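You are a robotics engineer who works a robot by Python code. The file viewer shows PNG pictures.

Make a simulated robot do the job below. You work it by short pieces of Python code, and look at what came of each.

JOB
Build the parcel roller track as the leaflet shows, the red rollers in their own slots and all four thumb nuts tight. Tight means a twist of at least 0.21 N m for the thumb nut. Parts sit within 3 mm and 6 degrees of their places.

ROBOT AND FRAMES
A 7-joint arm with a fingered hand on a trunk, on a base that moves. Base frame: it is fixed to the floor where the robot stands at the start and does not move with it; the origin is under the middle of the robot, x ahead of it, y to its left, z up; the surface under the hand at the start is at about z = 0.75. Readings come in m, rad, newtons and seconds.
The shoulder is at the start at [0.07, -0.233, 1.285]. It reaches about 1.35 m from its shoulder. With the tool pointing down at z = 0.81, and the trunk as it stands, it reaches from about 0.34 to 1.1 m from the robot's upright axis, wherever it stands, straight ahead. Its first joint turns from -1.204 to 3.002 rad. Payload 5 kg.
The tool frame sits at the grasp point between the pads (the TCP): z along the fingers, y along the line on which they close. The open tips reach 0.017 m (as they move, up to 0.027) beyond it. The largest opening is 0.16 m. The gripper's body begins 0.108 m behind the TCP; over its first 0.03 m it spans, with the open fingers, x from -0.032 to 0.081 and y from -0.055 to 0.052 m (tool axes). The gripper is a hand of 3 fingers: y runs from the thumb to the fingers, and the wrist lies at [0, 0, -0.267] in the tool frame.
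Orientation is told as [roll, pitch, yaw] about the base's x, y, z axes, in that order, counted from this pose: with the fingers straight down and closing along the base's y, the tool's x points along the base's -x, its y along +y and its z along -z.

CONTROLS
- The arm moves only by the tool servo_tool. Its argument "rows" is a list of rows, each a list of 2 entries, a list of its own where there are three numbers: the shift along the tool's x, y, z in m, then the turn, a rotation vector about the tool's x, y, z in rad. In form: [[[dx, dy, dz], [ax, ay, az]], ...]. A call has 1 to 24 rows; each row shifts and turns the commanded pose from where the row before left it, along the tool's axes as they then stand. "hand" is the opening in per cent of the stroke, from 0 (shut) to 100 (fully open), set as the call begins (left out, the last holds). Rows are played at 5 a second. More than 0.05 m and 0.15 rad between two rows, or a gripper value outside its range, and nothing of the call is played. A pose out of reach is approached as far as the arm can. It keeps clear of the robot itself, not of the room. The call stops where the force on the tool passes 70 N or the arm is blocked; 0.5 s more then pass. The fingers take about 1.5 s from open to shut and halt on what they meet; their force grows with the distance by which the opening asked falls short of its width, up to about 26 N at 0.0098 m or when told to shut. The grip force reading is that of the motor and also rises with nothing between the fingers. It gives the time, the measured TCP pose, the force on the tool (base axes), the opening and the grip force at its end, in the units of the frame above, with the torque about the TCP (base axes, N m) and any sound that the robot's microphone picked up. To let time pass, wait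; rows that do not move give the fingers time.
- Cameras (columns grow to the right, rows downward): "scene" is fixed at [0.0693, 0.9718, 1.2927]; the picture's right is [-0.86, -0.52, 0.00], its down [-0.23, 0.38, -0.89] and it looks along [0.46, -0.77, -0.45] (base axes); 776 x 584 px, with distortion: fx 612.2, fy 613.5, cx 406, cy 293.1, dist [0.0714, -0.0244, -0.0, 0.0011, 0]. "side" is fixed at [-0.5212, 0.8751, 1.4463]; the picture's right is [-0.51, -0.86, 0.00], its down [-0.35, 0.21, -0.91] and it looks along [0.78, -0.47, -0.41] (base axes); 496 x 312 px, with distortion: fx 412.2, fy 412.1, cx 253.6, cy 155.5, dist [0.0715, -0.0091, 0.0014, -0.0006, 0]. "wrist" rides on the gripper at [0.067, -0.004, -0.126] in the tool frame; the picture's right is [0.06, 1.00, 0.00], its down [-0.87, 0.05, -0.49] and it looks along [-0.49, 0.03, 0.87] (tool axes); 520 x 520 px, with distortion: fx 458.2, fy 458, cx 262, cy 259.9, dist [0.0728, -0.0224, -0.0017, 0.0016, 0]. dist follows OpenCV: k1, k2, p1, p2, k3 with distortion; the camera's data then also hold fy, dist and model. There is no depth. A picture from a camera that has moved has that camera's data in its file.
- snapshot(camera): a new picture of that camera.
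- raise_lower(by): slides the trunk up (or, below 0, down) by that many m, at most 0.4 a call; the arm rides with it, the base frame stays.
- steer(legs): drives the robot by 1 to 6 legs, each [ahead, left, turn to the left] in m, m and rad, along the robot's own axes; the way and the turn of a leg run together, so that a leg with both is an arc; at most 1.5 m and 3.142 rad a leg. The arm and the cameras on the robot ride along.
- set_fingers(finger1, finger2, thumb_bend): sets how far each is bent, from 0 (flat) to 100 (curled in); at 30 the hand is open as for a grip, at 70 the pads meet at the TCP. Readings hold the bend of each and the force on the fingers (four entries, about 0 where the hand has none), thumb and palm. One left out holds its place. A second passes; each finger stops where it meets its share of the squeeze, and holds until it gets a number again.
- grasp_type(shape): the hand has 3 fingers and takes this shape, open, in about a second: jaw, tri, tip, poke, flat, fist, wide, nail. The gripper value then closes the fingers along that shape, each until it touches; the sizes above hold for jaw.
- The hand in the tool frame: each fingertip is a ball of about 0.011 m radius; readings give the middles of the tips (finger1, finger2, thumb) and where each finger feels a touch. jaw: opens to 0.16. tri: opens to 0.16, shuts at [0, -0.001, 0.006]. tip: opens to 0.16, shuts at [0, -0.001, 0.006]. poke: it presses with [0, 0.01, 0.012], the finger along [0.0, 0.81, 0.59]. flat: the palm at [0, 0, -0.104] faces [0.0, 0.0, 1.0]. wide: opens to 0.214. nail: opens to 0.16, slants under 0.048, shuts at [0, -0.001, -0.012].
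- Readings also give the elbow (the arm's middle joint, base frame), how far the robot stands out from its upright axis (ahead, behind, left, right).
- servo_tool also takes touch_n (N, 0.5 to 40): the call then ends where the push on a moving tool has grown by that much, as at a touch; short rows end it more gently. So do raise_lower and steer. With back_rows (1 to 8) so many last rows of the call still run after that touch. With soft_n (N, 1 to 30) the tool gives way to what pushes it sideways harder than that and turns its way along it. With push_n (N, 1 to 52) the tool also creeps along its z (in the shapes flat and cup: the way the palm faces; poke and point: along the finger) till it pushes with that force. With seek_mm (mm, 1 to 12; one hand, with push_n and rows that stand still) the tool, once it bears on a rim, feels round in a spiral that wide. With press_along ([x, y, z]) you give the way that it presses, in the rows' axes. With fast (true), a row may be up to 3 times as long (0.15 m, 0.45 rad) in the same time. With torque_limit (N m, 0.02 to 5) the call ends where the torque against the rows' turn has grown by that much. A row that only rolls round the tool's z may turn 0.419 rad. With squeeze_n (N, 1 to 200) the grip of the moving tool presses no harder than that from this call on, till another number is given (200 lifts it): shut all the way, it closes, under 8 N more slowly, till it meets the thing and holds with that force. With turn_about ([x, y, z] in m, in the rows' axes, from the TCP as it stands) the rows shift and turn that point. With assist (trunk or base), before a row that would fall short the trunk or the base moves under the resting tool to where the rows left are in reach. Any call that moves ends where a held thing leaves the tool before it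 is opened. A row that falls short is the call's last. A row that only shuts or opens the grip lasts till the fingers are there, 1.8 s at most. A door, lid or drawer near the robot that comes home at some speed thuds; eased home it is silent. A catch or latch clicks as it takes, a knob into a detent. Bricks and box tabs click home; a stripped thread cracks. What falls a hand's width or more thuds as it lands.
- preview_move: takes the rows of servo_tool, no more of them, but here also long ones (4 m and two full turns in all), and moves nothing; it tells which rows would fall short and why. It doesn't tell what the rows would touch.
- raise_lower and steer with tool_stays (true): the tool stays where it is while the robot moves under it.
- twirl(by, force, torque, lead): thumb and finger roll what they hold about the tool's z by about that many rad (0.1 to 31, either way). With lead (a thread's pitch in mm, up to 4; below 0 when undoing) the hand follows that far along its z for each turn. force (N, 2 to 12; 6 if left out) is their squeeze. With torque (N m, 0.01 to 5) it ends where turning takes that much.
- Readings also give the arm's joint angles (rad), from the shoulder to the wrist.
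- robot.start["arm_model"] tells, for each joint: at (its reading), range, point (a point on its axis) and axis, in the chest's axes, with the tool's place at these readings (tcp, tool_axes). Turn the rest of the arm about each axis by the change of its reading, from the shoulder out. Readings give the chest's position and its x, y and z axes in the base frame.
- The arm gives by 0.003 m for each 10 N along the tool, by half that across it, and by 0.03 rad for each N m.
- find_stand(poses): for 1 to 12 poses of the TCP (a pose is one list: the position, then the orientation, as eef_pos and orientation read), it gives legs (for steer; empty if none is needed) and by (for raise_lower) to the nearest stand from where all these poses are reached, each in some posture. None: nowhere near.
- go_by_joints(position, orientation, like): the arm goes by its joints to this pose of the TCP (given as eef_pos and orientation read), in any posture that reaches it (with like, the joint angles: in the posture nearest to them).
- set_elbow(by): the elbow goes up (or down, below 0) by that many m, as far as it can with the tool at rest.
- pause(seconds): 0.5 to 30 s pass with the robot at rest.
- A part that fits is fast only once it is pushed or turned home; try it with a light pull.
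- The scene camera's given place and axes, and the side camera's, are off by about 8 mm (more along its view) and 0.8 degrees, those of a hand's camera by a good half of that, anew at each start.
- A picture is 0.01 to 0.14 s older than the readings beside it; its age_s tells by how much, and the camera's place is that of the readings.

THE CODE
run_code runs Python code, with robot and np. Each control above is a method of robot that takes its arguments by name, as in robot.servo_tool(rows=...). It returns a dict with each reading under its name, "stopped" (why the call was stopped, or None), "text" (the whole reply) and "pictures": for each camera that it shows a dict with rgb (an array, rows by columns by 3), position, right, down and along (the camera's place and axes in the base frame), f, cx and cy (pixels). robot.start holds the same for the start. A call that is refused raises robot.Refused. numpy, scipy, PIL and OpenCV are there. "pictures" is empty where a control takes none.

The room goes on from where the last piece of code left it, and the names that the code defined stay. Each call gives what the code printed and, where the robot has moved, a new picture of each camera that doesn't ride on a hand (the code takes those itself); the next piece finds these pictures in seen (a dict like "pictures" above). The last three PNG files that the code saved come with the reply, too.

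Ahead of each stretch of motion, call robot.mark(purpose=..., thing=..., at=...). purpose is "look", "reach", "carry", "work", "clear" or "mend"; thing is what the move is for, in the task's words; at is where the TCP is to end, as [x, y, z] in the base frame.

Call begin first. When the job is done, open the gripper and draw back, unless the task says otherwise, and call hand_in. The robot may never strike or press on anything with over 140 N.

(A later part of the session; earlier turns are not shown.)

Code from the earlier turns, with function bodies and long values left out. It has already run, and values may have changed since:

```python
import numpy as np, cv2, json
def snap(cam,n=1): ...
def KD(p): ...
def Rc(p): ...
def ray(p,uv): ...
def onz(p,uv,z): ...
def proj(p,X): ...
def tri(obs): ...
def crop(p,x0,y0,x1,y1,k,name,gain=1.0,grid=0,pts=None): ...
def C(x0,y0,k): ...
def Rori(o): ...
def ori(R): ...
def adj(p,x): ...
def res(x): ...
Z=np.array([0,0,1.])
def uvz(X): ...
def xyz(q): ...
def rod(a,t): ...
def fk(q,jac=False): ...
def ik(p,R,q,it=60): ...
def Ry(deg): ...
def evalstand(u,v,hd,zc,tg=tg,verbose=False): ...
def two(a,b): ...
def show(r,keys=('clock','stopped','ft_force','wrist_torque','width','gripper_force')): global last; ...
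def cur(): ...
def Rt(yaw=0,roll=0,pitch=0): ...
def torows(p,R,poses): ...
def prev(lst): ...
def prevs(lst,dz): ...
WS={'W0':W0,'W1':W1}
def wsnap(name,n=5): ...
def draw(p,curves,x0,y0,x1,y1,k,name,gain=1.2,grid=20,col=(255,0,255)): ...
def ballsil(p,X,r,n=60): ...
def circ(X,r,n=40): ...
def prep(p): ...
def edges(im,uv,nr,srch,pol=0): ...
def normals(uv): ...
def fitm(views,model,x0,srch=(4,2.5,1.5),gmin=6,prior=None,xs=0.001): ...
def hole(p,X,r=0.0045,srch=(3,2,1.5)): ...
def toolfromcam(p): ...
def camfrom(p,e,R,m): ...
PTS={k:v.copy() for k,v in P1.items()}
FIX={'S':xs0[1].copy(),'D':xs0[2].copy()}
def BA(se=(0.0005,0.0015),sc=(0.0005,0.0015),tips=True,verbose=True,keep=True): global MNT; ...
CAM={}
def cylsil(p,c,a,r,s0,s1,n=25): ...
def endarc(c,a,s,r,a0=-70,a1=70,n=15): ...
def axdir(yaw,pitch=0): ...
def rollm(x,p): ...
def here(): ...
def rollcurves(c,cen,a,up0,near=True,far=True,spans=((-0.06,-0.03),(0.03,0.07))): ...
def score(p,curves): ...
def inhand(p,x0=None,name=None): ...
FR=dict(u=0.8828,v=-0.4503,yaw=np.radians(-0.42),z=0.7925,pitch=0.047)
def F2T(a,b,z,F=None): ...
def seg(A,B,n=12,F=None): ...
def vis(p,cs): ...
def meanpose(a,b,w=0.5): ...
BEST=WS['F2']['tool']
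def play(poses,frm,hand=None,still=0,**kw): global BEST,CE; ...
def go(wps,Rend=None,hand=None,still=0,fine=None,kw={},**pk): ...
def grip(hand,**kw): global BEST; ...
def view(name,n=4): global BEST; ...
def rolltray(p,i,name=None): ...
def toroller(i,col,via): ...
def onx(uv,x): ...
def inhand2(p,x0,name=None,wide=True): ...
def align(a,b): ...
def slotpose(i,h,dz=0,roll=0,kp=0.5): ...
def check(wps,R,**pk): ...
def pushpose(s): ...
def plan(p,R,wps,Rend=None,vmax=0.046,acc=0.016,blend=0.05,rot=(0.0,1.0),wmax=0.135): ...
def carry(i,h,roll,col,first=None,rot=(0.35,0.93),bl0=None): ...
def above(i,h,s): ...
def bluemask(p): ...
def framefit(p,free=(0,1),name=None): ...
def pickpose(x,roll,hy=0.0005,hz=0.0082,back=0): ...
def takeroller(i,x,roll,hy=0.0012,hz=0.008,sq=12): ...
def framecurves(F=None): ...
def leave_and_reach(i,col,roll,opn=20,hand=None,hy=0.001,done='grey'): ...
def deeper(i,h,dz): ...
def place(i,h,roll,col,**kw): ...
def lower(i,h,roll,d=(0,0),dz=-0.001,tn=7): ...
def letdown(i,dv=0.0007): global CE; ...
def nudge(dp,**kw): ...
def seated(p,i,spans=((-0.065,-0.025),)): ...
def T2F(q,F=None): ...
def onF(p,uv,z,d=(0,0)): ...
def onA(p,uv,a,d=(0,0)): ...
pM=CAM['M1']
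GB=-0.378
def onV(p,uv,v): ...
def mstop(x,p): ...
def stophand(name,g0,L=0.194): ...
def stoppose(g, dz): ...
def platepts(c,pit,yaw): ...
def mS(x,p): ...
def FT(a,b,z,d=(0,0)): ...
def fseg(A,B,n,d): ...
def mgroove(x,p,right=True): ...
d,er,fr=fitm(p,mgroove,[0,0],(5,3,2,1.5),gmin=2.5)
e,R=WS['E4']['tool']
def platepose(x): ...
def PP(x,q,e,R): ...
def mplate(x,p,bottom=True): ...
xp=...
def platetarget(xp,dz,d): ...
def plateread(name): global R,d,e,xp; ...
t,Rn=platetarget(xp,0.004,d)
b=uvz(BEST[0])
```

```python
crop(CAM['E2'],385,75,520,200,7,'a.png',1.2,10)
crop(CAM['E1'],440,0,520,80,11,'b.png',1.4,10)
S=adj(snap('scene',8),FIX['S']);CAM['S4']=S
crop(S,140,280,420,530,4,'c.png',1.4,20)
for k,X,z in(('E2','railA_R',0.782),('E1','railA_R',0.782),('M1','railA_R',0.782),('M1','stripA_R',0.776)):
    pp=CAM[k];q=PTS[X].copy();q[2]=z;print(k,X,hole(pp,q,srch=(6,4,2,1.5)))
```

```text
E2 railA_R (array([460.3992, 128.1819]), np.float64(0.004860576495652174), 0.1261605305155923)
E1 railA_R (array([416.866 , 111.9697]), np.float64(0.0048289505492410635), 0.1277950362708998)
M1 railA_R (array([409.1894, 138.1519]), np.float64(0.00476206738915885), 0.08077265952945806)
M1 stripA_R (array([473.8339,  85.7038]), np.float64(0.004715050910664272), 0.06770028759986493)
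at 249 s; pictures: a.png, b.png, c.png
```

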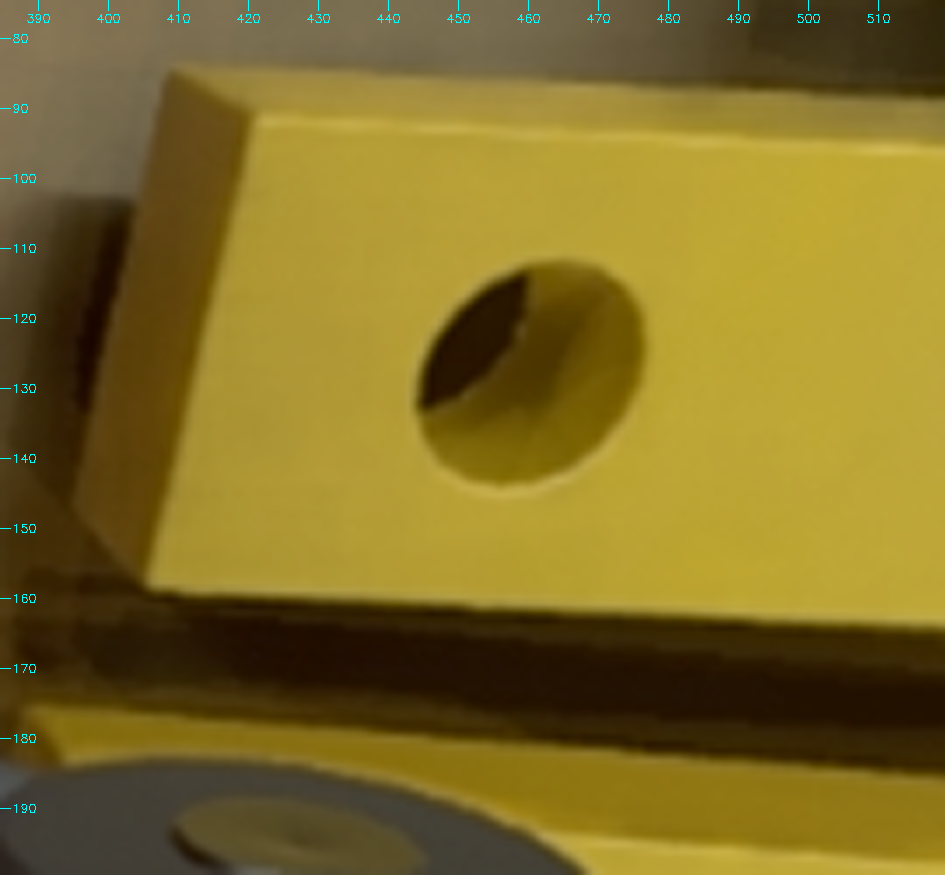

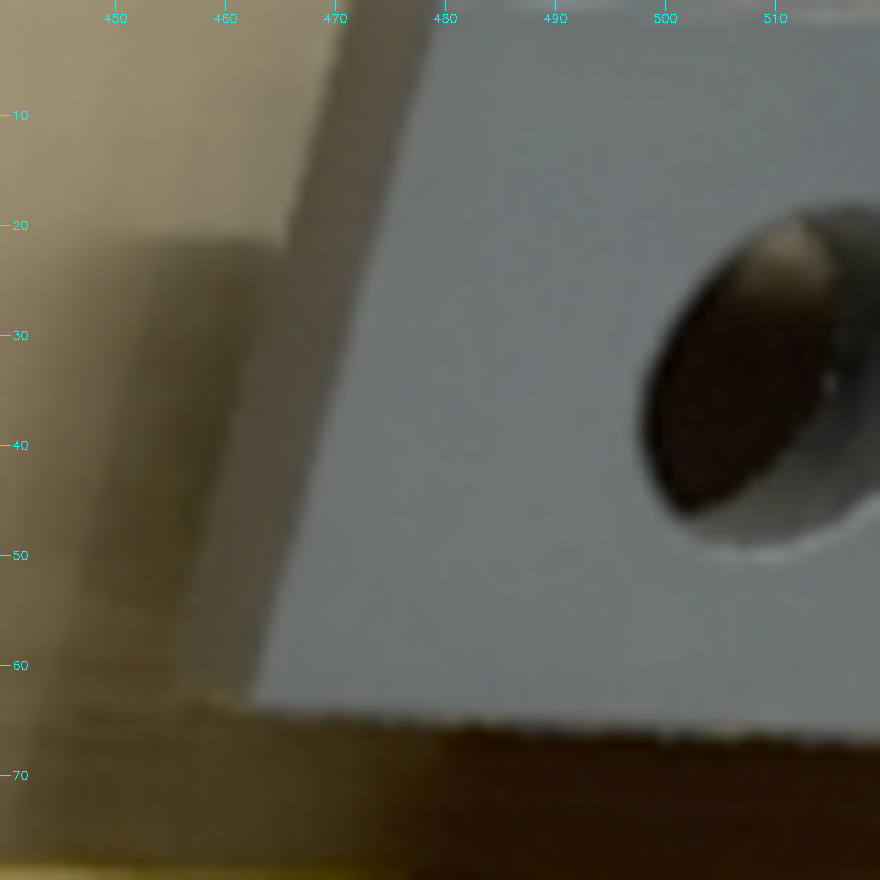

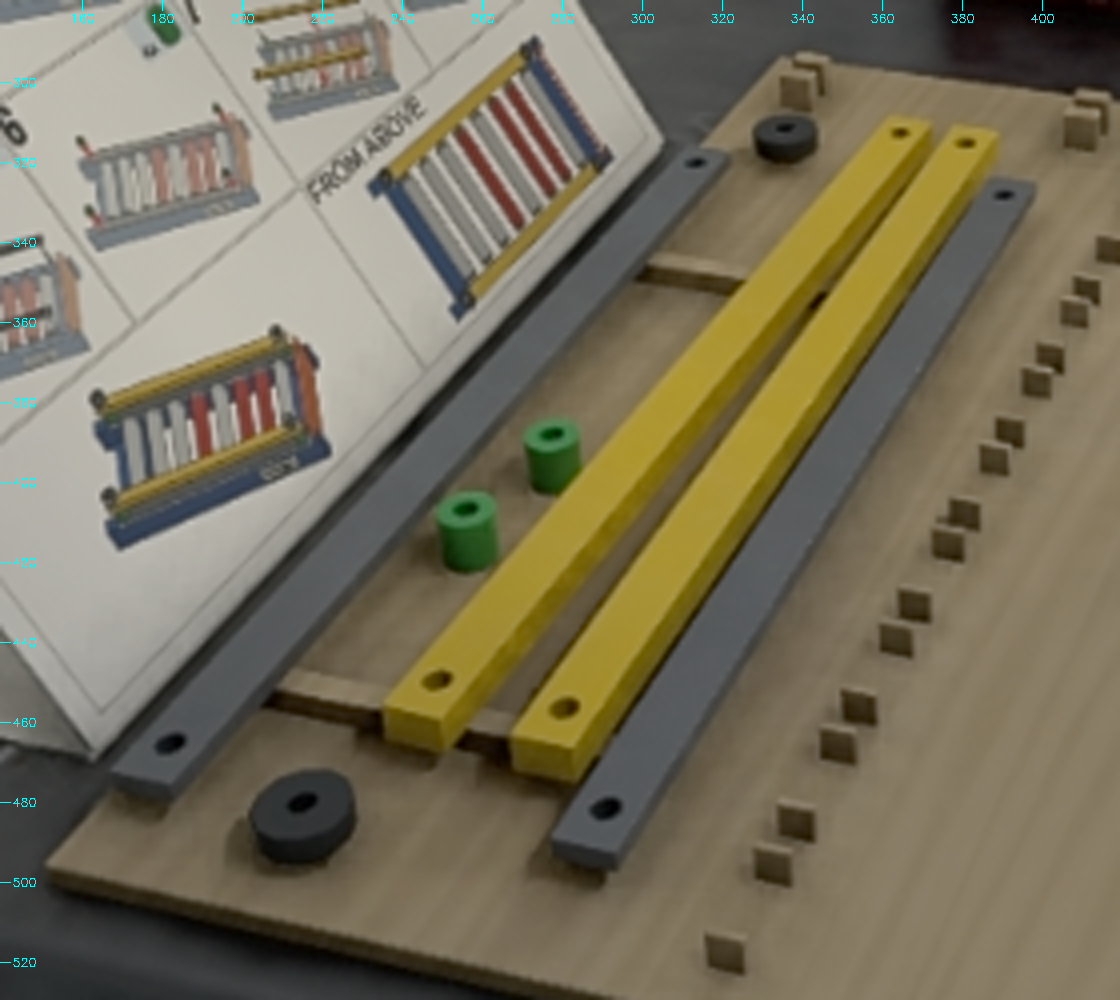

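```python
for k,uvs in(('E4',[(5,116),(80,121),(160,126.5)]),('F9',[(5,135),(60,137.5),(125,142)])):
    for uv in uvs: print(k,'wall foot',uvz(onz(CAM[k],uv,0.0)))
for k,uvs in(('E4',[(190,381),(340,386)]),('F9',[(150,361),(400,373)])):
    for uv in uvs: print(k,'table edge',uvz(onz(CAM[k],uv,0.752)))
E2,E1=CAM['E2'],CAM['E1']
for uv in[(420.5,91),(405,159),(515,95),(515,164.5)]: print('railA',uvz(onz(E2,uv,0.782)))
for uv in[(479,1.5),(462.5,63.7),(517,67)]: print('stripA',uvz(onz(E1,uv,0.776)))
crop(E1,290,340,450,520,5,'a.png',1.2,10)
crop(E2,310,380,450,520,6,'b.png',1.2,10)
crop(S,0,160,330,480,3,'c.png',1.3,20)
```

```text
E4 wall foot [ 1.0468 -1.3325 -0.    ]
E4 wall foot [ 1.0467 -1.1848  0.    ]
E4 wall foot [ 1.0476 -1.0224 -0.    ]
F9 wall foot [ 1.0539 -1.3436  0.    ]
F9 wall foot [ 1.0497 -1.2226  0.    ]
F9 wall foot [ 1.0486 -1.0767  0.    ]
E4 table edge [ 1.0287 -0.8632  0.752 ]
E4 table edge [ 1.0283 -0.7642  0.752 ]
F9 table edge [ 1.0286 -0.8662  0.752 ]
F9 table edge [ 1.0284 -0.6381  0.752 ]
railA [0.612  0.0085 0.782 ]
railA [0.6329 0.0085 0.782 ]
railA [0.612 0.037 0.782]
railA [0.6332 0.0444 0.782 ]
stripA [0.5854 0.04   0.776 ]
stripA [0.6053 0.0401 0.776 ]
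stripA [0.6057 0.0606 0.776 ]
at 249 s; pictures: a.png, b.png, c.png
```

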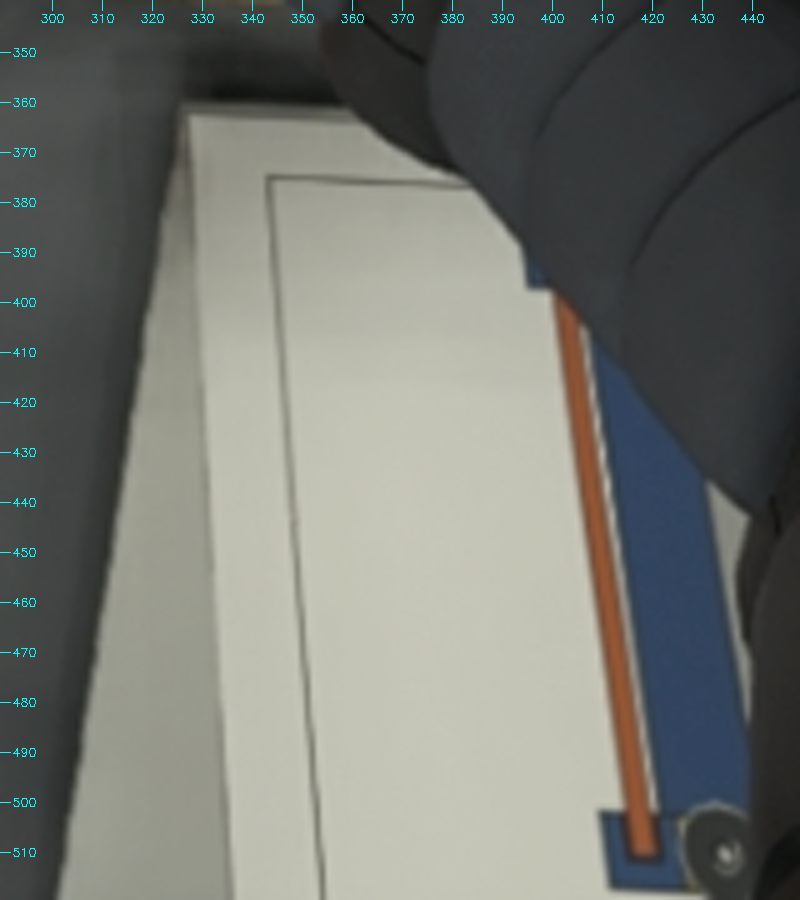

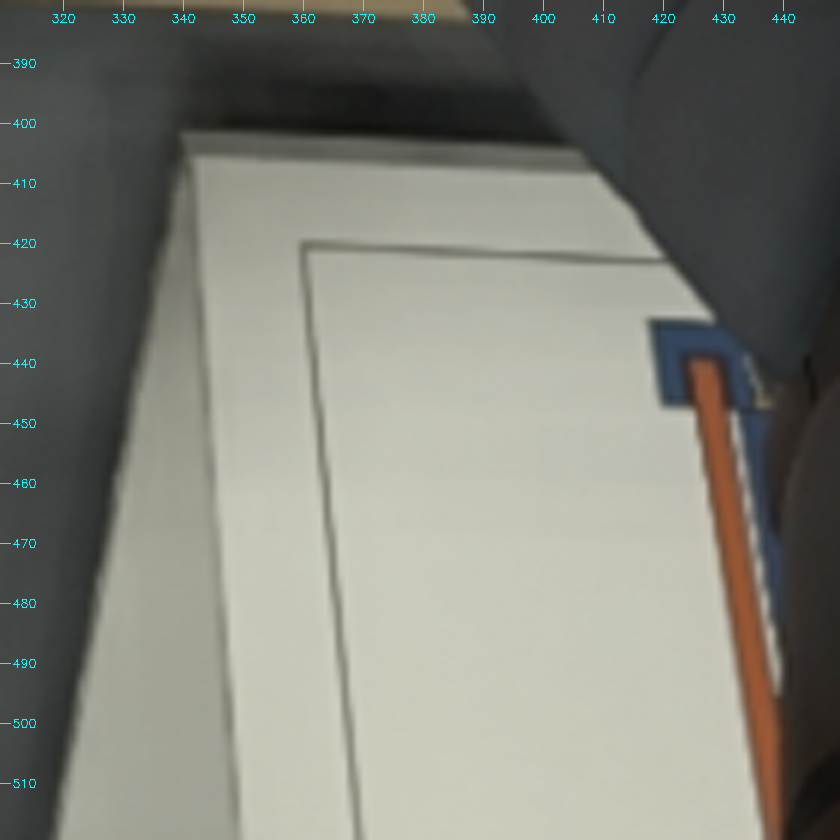

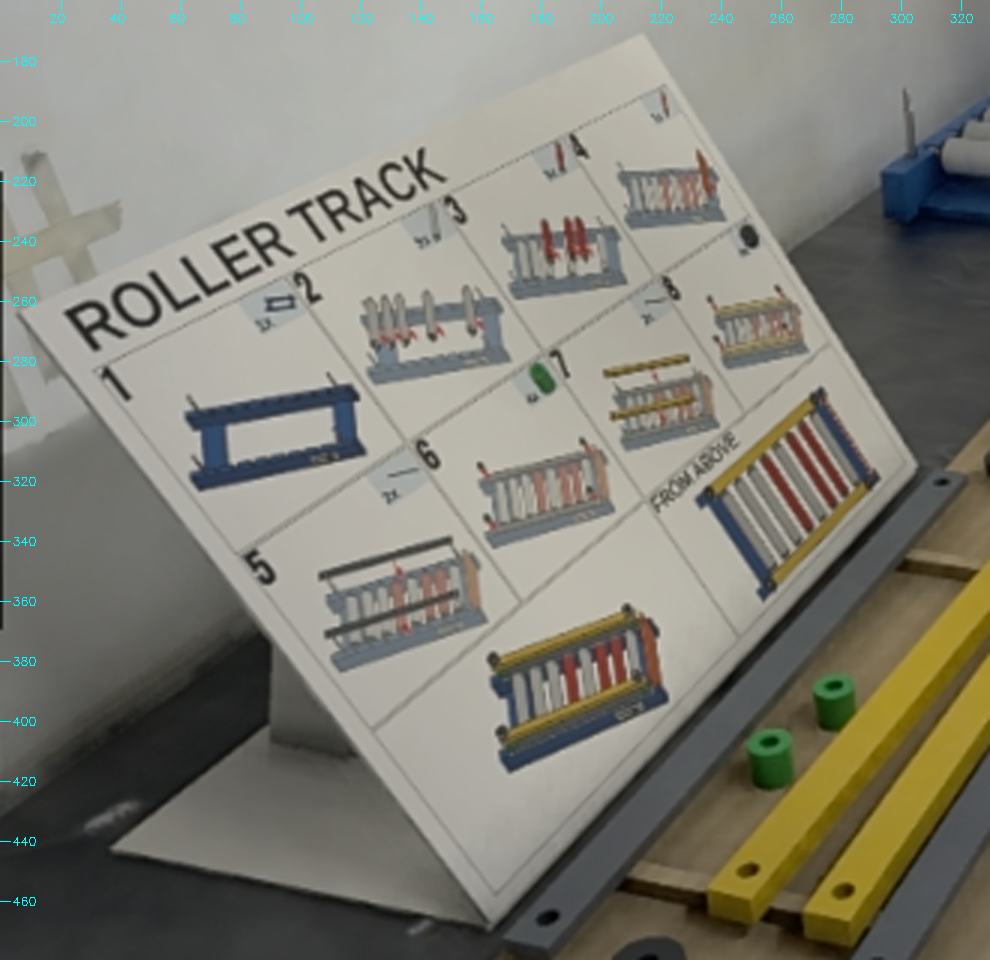

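```python
D=adj(snap('side',8),FIX['D']);CAM['D2']=D
crop(D,0,0,260,312,3,'a.png',1.4,20)
crop(S,0,100,120,300,5,'b.png',1.3,10)
X,r=tri([(E1,(327.3,362)),(E2,(341.3,405.3)),(S,(305,315.3))]);print('leaflet BR',uvz(X),r)
print('base BR',uvz(onz(E1,(325.7,360),0.755)),uvz(onz(E2,(339.7,401.3),0.755)))
for k in CAM:
    c=CAM[k];Xw=xyz(np.array([[1.048,v,0.0] for v in np.arange(-2,2,0.1)]))
    q=vis(c,[Xw])
    if q and ((q[0]>0)&(q[0]<520)).all(1).sum()>1 and uvz(c['position'])[1]<-0.7 or k in('F1','F2','F3','F4','F5','F6','F7','F8'): print(k,uvz(c['position']))
```

```text
leaflet BR [0.7753 0.0136 0.754 ] [array([-1.7,  0.2]), array([ 1.9, -0.7]), array([-0.1, -0.1])]
base BR [0.7727 0.0131 0.755 ] [0.772  0.0111 0.755 ]
F1 [ 0.7578 -0.4329  1.0477]
F2 [ 0.8174 -0.4453  0.9368]
F3 [ 0.8171 -0.4477  0.9335]
F4 [ 0.8191 -0.4494  0.9277]
F5 [ 0.8172 -0.4488  0.9274]
F6 [ 0.814  -0.4486  0.9264]
F7 [ 0.8137 -0.4484  0.9233]
F8 [ 0.7416 -0.4514  1.0693]
S8a [ 0.8137 -0.7845  0.931 ]
S8b [ 0.8129 -0.7859  0.9222]
S8c [ 0.8115 -0.7845  0.9184]
F9 [ 0.7385 -0.7867  1.0698]
S6a [ 0.8154 -0.7339  0.926 ]
S6b [ 0.813  -0.7355  0.9058]
S7a [ 0.8098 -0.721   0.9416]
S7b [ 0.8101 -0.7249  0.9316]
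S7c [ 0.8115 -0.7253  0.9293]
S7d [ 0.8136 -0.726   0.9302]
S7e [ 0.8136 -0.726   0.9302]
S7f [ 0.813  -0.7232  0.9322]
S7g [ 0.8127 -0.7238  0.9335]
E4 [ 0.8097 -0.829   0.9774]
E5 [ 0.8161 -0.8374  0.9732]
E6 [ 0.8138 -0.8352  0.9701]
E7 [ 0.8153 -0.8347  0.9379]
at 249 s; pictures: a.png, b.png
```

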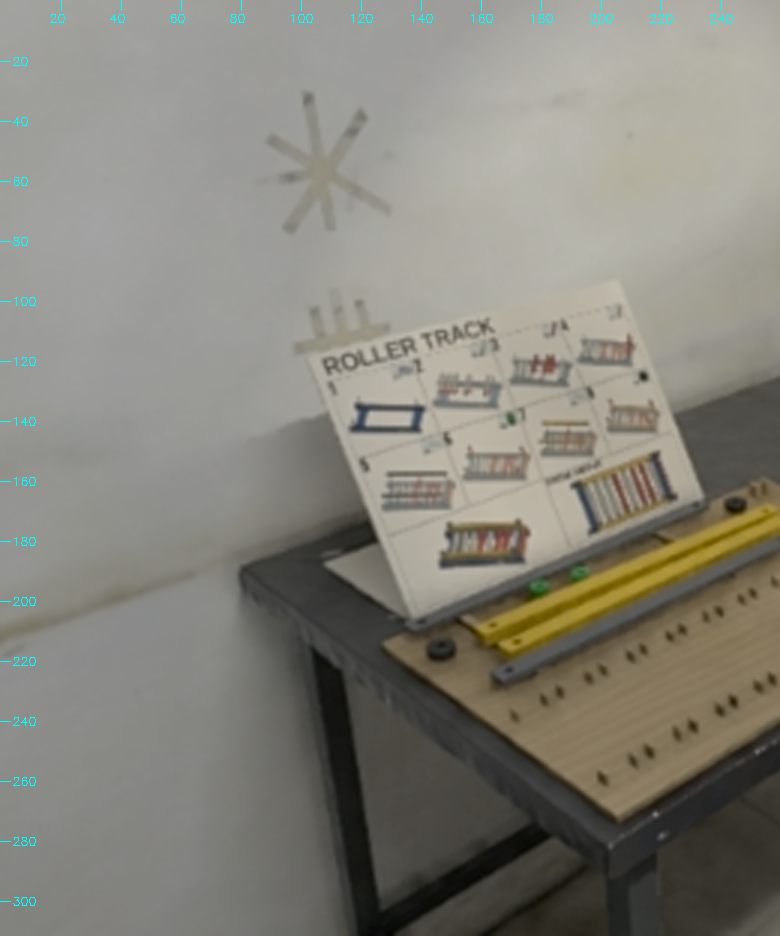

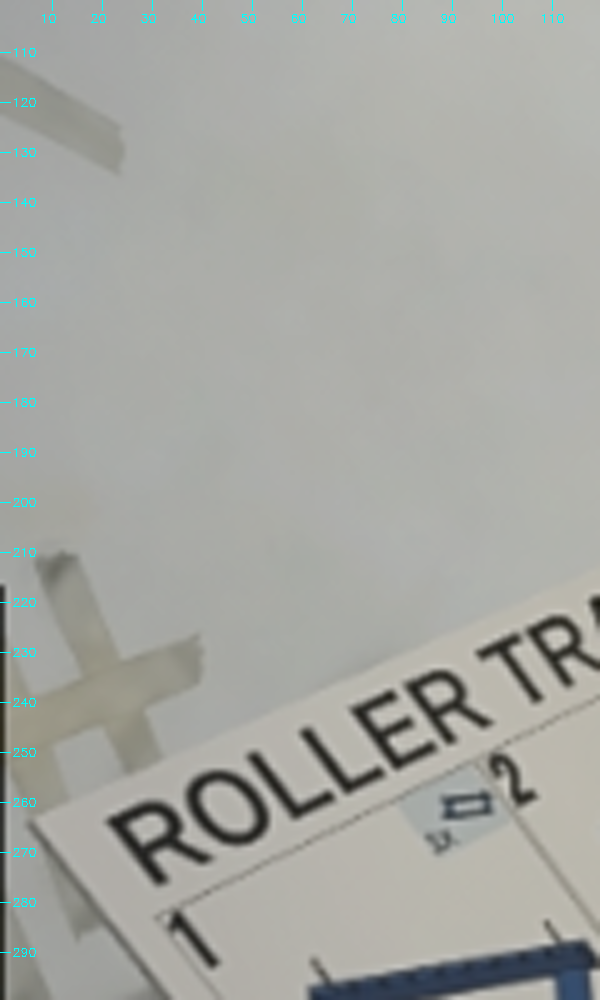

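```python
for n,a,b in(('star end',(24,129.5),(129.5,70.3)),('bar top',(11,210.5),(119.5,99.5)),('bar right',(40,231.5),(129.3,108.5)),('cross',(20.5,238),(121,111)),('leaf TR',(213.7,170.5),(205.7,92.7)),('leaf TL',(6.3,263),(103,117.5)),('leaf BL',(164.3,465.5),(137,205.5))):
    X,r=tri([(S,a),(D,b)]);print(n,uvz(X),r)
c=CAM['E7'];crop(c,0,0,520,520,2,'a.png',1.5,20)
crop(CAM['F8'],0,0,520,520,2,'b.png',1.5,20)
```

```text
star end [1.0444 0.252  1.1201] [array([0.3, 0.6]), array([-0. , -0.2])]
bar top [1.0499 0.3023 1.0227] [array([0.1, 0.1]), array([ 0., -0.])]
bar right [1.0453 0.2723 0.983 ] [array([-0. , -0.3]), array([0. , 0.1])]
cross [1.0439 0.3059 0.9837] [array([0.4, 1.1]), array([-0. , -0.4])]
leaf TR [0.9254 0.0126 1.0146] [array([0.1, 0.1]), array([ 0., -0.])]
leaf TL [0.9333 0.4253 1.0124] [array([-0.1, -1.1]), array([0. , 0.4])]
leaf BL [0.7675 0.4374 0.7628] [array([ 0.1, -0.4]), array([-0. ,  0.1])]
at 249 s; pictures: a.png, b.png
```

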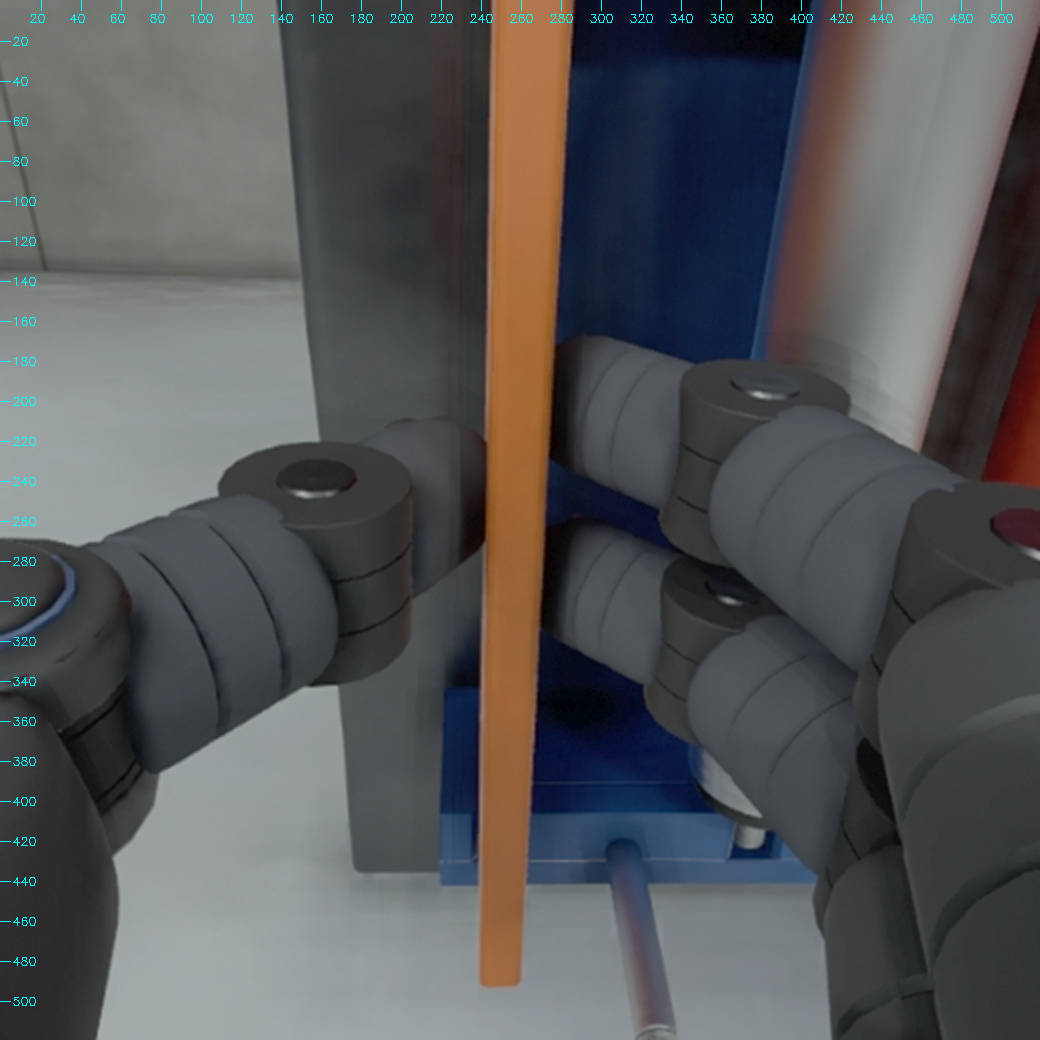

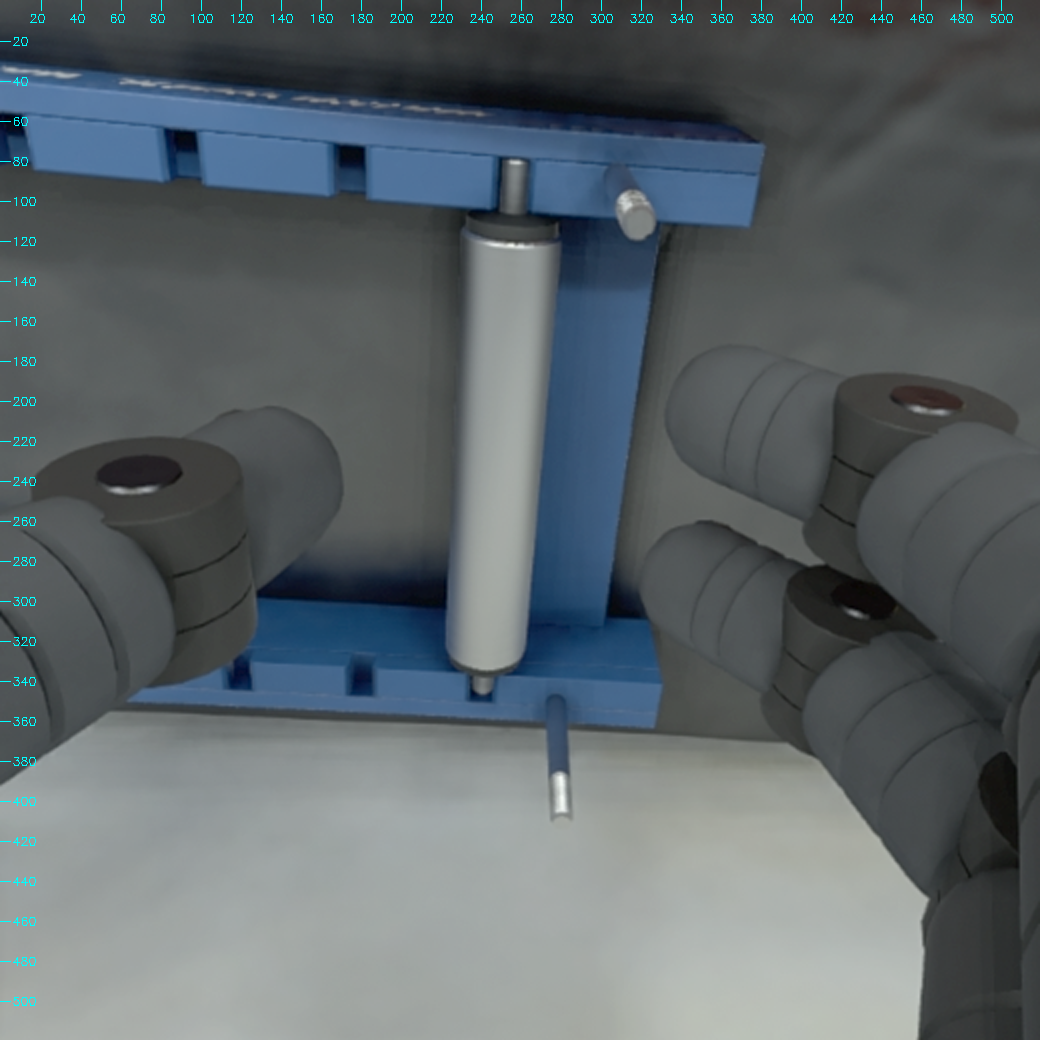

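```python
X,r=tri([(E2,(460.4,128.18)),(E1,(416.87,111.97)),(pM,(409.19,138.15))]);print('railA hole',uvz(X),r)
X2,r=tri([(E2,(460.4,128.18)),(E1,(416.87,111.97)),(pM,(409.19,138.15)),(S,(381,315.3))]);print('railA hole+S',uvz(X2),r)
q=PTS['stripA_R'].copy();hh=hole(E1,q,srch=(6,4,2,1.5));print(hh)
X,r=tri([(E1,hh[0]),(pM,(473.83,85.7)),(S,(390.4,328.3))]);print('stripA hole',uvz(X),r)
def vert(p,top,bot,z):
    A=uvz(onz(p,top,z));f=lambda t:np.linalg.norm(proj(p,xyz([A[0],A[1],z-t]))-bot);ts=np.arange(0,0.03,0.0001);t=ts[np.argmin([f(t) for t in ts])];return A,t,f(t)
print('rail thick',vert(E2,(420.5,91),(408.7,84.2),X2[2]),vert(E2,(405,159),(394.7,146.5),X2[2]))
print('strip thick',vert(E1,(462.5,63.7),(455.5,62),0.776))
crop(S,150,430,320,510,6,'a.png',1.5,10)
```

```text
railA hole [0.6252 0.0302 0.7669] [array([ 0.2, -1.3]), array([-0.7,  0.6]), array([0.4, 0.4])]
railA hole+S [0.6218 0.0243 0.7824] [array([ 3.2, -1.6]), array([-2. , -0.8]), array([-0.3,  0.9]), array([-0.2, -0. ])]
(array([512.3879,  33.864 ]), np.float64(0.004897944206772014), 0.1220944641477582)
stripA hole [0.5945 0.0543 0.7767] [array([-0.9, -1.2]), array([0.6, 0.8]), array([-0.,  0.])]
rail thick (array([0.6119, 0.0084, 0.7824]), np.float64(0.012700000000000001), np.float64(0.0136810325699667)) (array([0.6328, 0.0084, 0.7824]), np.float64(0.014), np.float64(0.8393421864525273))
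strip thick (array([0.6053, 0.0401, 0.776 ]), np.float64(0.006900000000000001), np.float64(0.5000454780343826))
at 249 s; pictures: a.png
```

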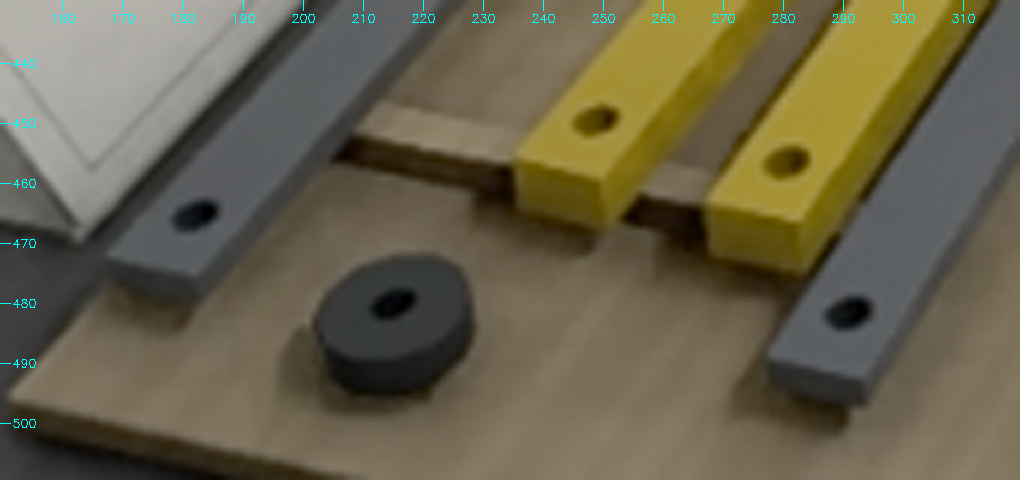

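```python
b=uvz(BEST[0]);robot.mark(purpose='clear',thing='end stop',at=list(xyz(b+[0,0,0.05])))
grip(19,squeeze_n=200)
R=Rt(90,-2);t=np.array([0.7335,0.231,0.85])
robot.mark(purpose='reach',thing='grey strip',at=list(xyz([0.7345,0.231,0.779])))
wps=[(b[0]-0.003,b[1]+0.003,0.93),(0.70,-0.1,0.925),(0.722,0.231,0.915),t]
pk=dict(blend=[0.05,0.2,0.05],rot=(0.12,0.8),vmax=0.049,acc=0.018)
if check(wps,R,**pk):
    go(wps,R,**pk)
    p=view('B1');crop(p,0,0,520,520,2,'a.png',1.3,20)
    S=adj(snap('scene',6),FIX['S']);CAM['S5']=S;crop(S,150,130,400,400,4,'b.png',1.6,20)
```

```text
uvz [ 0.8793 -0.832   0.8156] rpy(table) [ 2.23  1.09 -1.97] clock=250.4 stopped=None ft_force=[0.8, 0.2, -0.1] wrist_torque=[-0.03, 0.0, -0.03] width=0.029 gripper_force=0.1
  fingers [0.0, 0.0, 0.0, 0.0, 0.0, 0.0] 
  tips [[0.016, 0.0256, 0.0072], [-0.0151, 0.0263, 0.0072], [0.0004, -0.027, 0.0051]]
preview: every row is in reach
uvz [0.7297 0.2334 0.8501] rpy(table) [-2.29 -0.11 89.99] clock=257.7 stopped=None ft_force=[-0.1, 0.0, -0.3] wrist_torque=[-0.01, -0.03, 0.0] width=0.0294 gripper_force=0.0
  rows 28 err mm [-3.8  2.4  0.1] deg [ 0.11 -0.29 -0.01] q [1.449, 0.438, -1.874, 1.464, -1.21, -0.117, 0.148]
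  fingers [0.1, 0.0, 0.0, 0.1, 0.0, 0.1] 
B1 tool [0.7293 0.2338 0.8502] [-2.2 -0.1 90. ] cam-eef [-0.8  0.8  0.1]
at 258 s; pictures: scene, side, a.png, b.png
```

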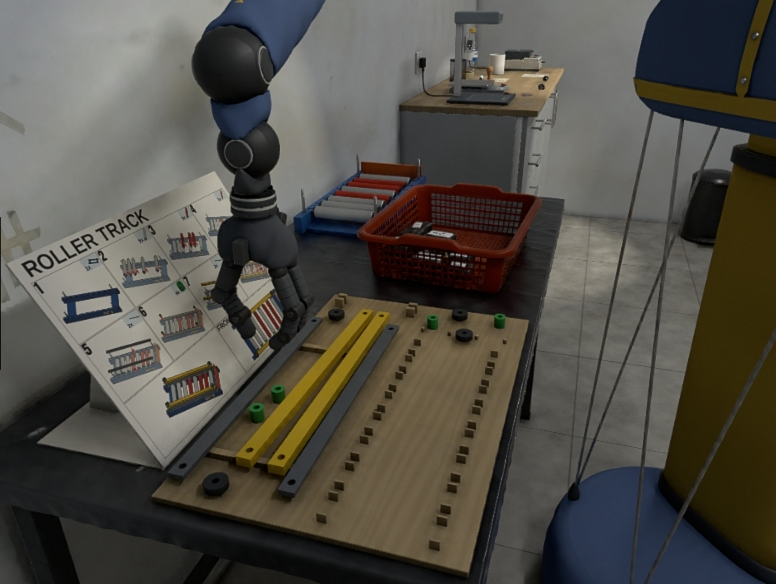

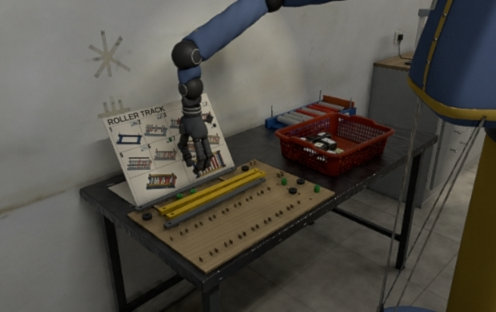

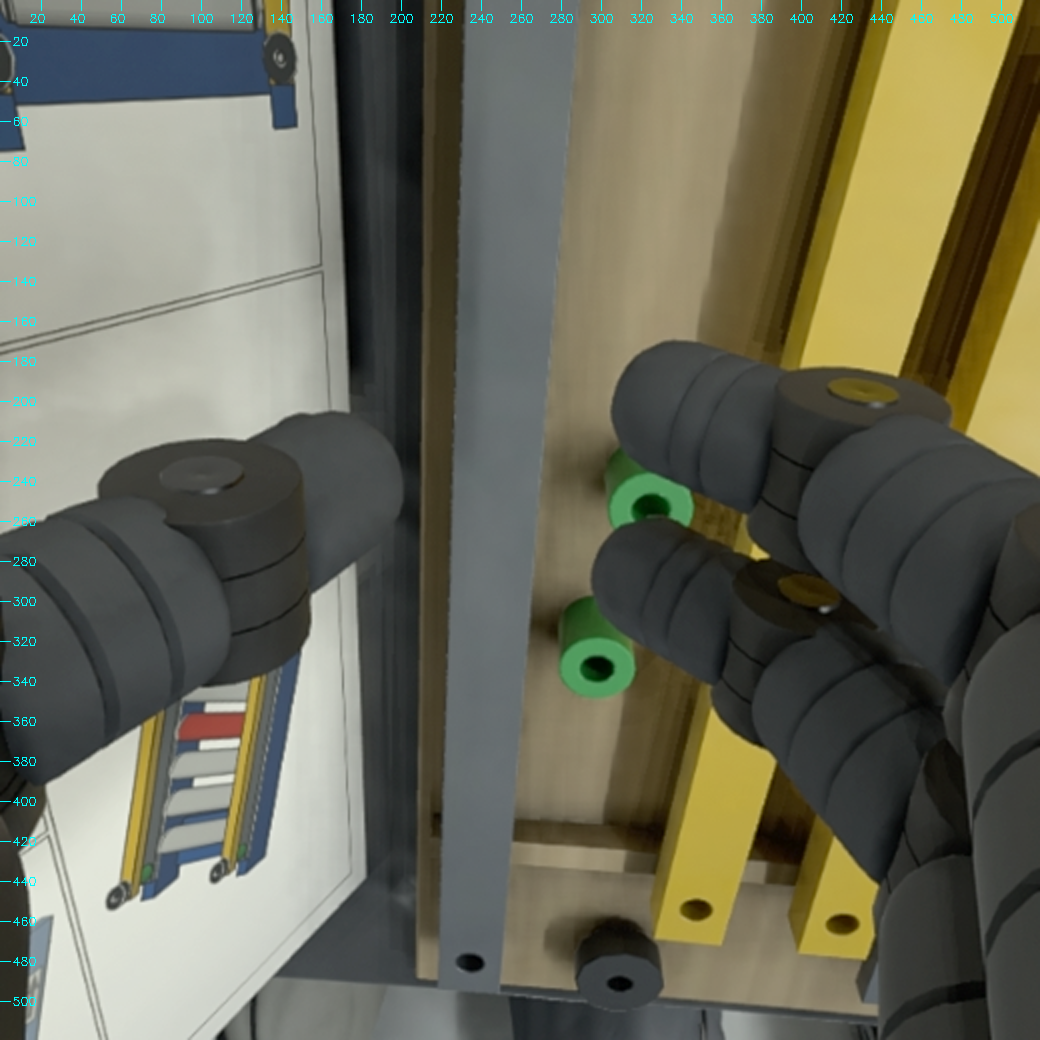

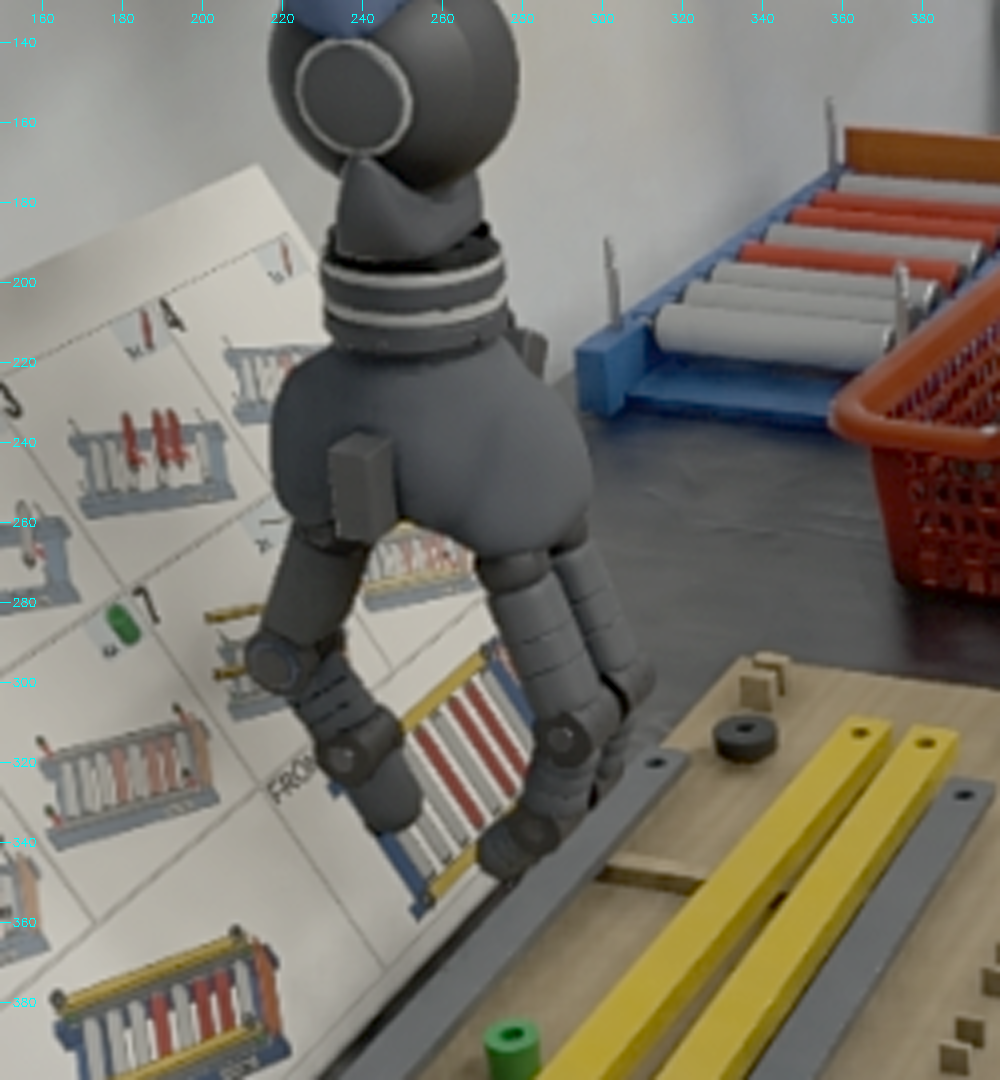

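```python
e,R=BEST
def onTx(p,uv,x):
    o=R.T@(np.array(p['position'])-e);dd=R.T@ray(p,uv)[0];return np.round(1000*(o+dd*(x-o[0])/dd[0]),1)
for n,uv,x in(('thumb knuckle cap',(218.3,294.3),-0.014),('edge',(210.7,292),-0.012),('thumb dist cap',(235.5,319),-0.012),('f knuckle',(290,314),-0.026),('f dist',(281,338),-0.026),('palm L',(217.5,238),-0.005),('palm R',(297.5,247),0.015)): print(n,onTx(S,uv,x))
tips=np.array(last['fingertips']);print(tips)
tt=np.linspace(0,6.3,30)[:,None];dv=(e-S['position'])/np.linalg.norm(e-S['position']);a1=np.cross(dv,Z);a1/=np.linalg.norm(a1);a2=np.cross(dv,a1)
draw(S,[proj(S,e+R@q+r*(a1*np.cos(tt)+a2*np.sin(tt))) for q,r in zip(tips,(.011,.011,.012))],200,250,330,360,8,'a.png',1.8,10)
def barcurves(x,zt,w=0.02,t0=-0.15,t1=0.2,hole_=True,rh=0.0048):
    """x: left hole u, v, yaw/10"""
    a=np.array([-np.sin(x[2]*10),np.cos(x[2]*10),0]);n=np.array([a[1],-a[0],0]);c=np.array([x[0],x[1],zt])-a*0.19
    o=[xyz(np.linspace(c+a*t0+s*n*w/2,c+a*t1+s*n*w/2,50)) for s in(-1,1)]
    if hole_:o.append(circ(xyz([x[0],x[1],zt]),rh,30))
    return o
p=CAM['B1']
for zt in(0.776,0.778):
    x,er,fr=fitm(p,lambda x,p:barcurves(x,zt,x[3],-0.085,0.2),[0.7352,0.4445,-0.0004,0.02],(5,3,2,1.5),gmin=3);print(zt,x,np.degrees(x[2]*10),er,fr)
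draw(p,vis(p,barcurves(x,zt,x[3],-0.085,0.2)),200,300,460,520,4,'b.png',1.4,20)
```

```text
thumb knuckle cap [-14.  -61.4 -54.3]
edge [-12.  -74.8 -54.6]
thumb dist cap [-12.  -39.  -17.2]
f knuckle [-26.   55.7 -50.6]
f dist [-26.   39.7  -9.1]
palm L [  -5.   -58.5 -137.3]
palm R [  15.    51.5 -133.2]
[[ 0.016   0.0256  0.0072]
 [-0.0151  0.0263  0.0072]
 [ 0.0004 -0.027   0.0051]]
0.776 [ 0.7335  0.4463 -0.0003  0.021 ] -0.17555041478766087 0.18622096740440092 1.0
0.778 [ 0.7334  0.4435 -0.0003  0.0208] -0.17108152125372947 0.1957698035861481 0.9923076923076923
at 258 s; pictures: a.png, b.png
```

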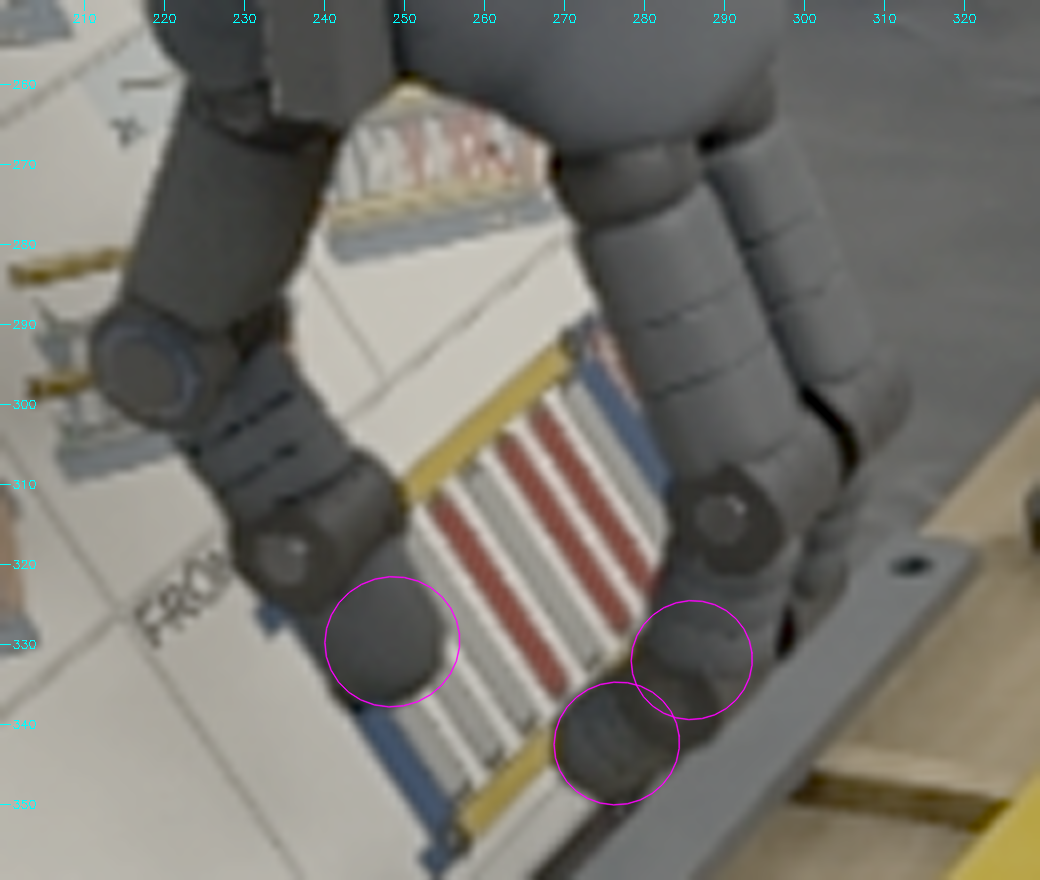

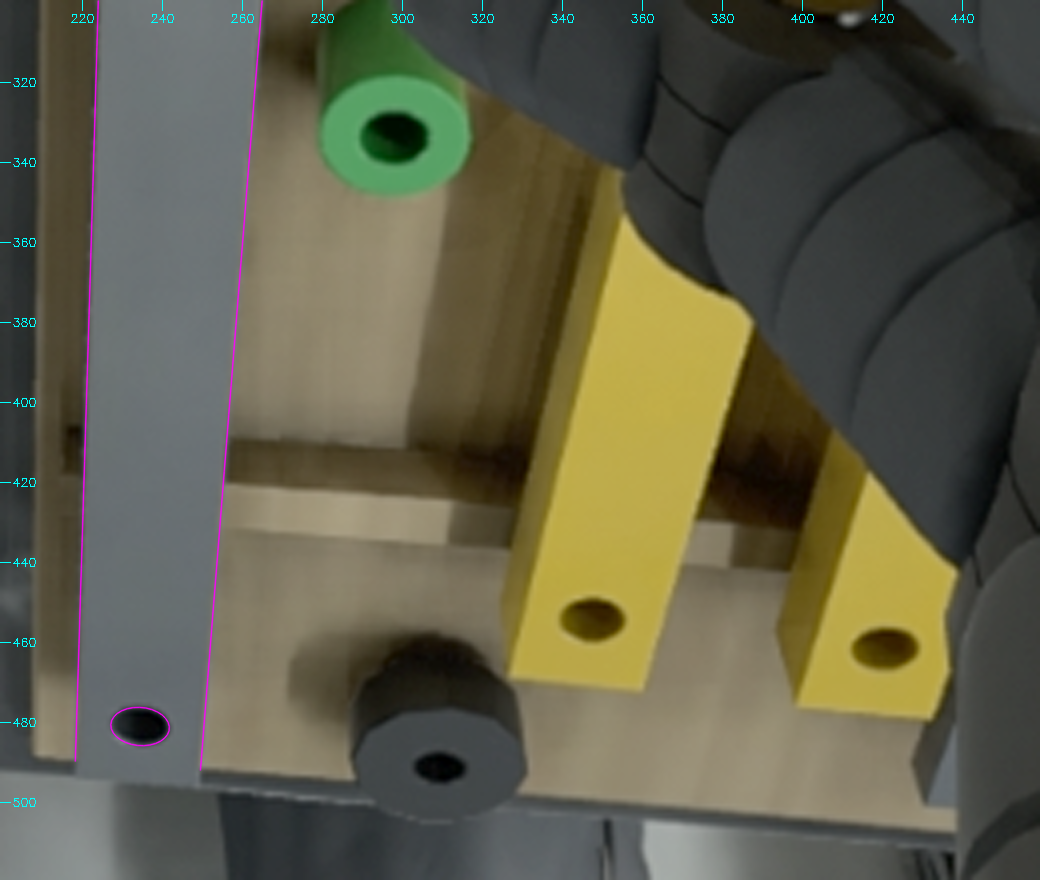

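```python
for n,z,r0 in(('stripB_L',0.776,0.0048),('railB_L',0.783,0.0048),('railA_L',0.783,0.0048),('sp1',0.7783,0.0045),('nut1',0.7734,0.004)):
    q=PTS[n].copy();q[2]=z;a=hole(p,q,r0,srch=(4,3,2,1.5));b_=hole(S,q,r0,srch=(2,1.5,1.2))
    X,r=tri([(p,a[0]),(S,b_[0])]);print(n,uvz(X),r,'radii',round(a[1]*1000,2),round(b_[1]*1000,2))
print(vert(p,(326.7,469),(324.7,452),0.783),vert(p,(398.7,476),(393.7,458),0.783))
print('batten',uvz(onz(p,(280,422.3),0.769)),uvz(onz(p,(280,433.5),0.769)),uvz(onz(p,(280,411),0.759)),uvz(onz(p,(216,412),0.759)))
```

```text
stripB_L [0.7339 0.4453 0.7768] [array([-0.7,  0.4]), array([0.4, 0.1])] radii 4.42 4.08
railB_L [0.6663 0.4043 0.7829] [array([-0.9,  0.4]), array([0.5, 0. ])] radii 4.65 4.4
railA_L [0.6225 0.405  0.783 ] [array([-0.9,  0.3]), array([ 0.5, -0.1])] radii 4.65 4.48
sp1 [0.7043 0.319  0.7789] [array([-0.8,  0.3]), array([0.4, 0. ])] radii 4.27 3.74
nut1 [0.6835 0.4542 0.7743] [array([-0.7,  0.4]), array([0.5, 0.1])] radii 3.89 3.8
(array([0.6767, 0.4183, 0.783 ]), np.float64(0.012100000000000001), np.float64(0.19719847769278345)) (array([0.6323, 0.4193, 0.783 ]), np.float64(0.012700000000000001), np.float64(0.3170232438135096))
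batten [0.7072 0.3967 0.769 ] [0.7064 0.4067 0.769 ] [0.7071 0.3978 0.759 ] [0.7485 0.4027 0.759 ]
at 258 s; pictures: none, as the robot has not moved
```

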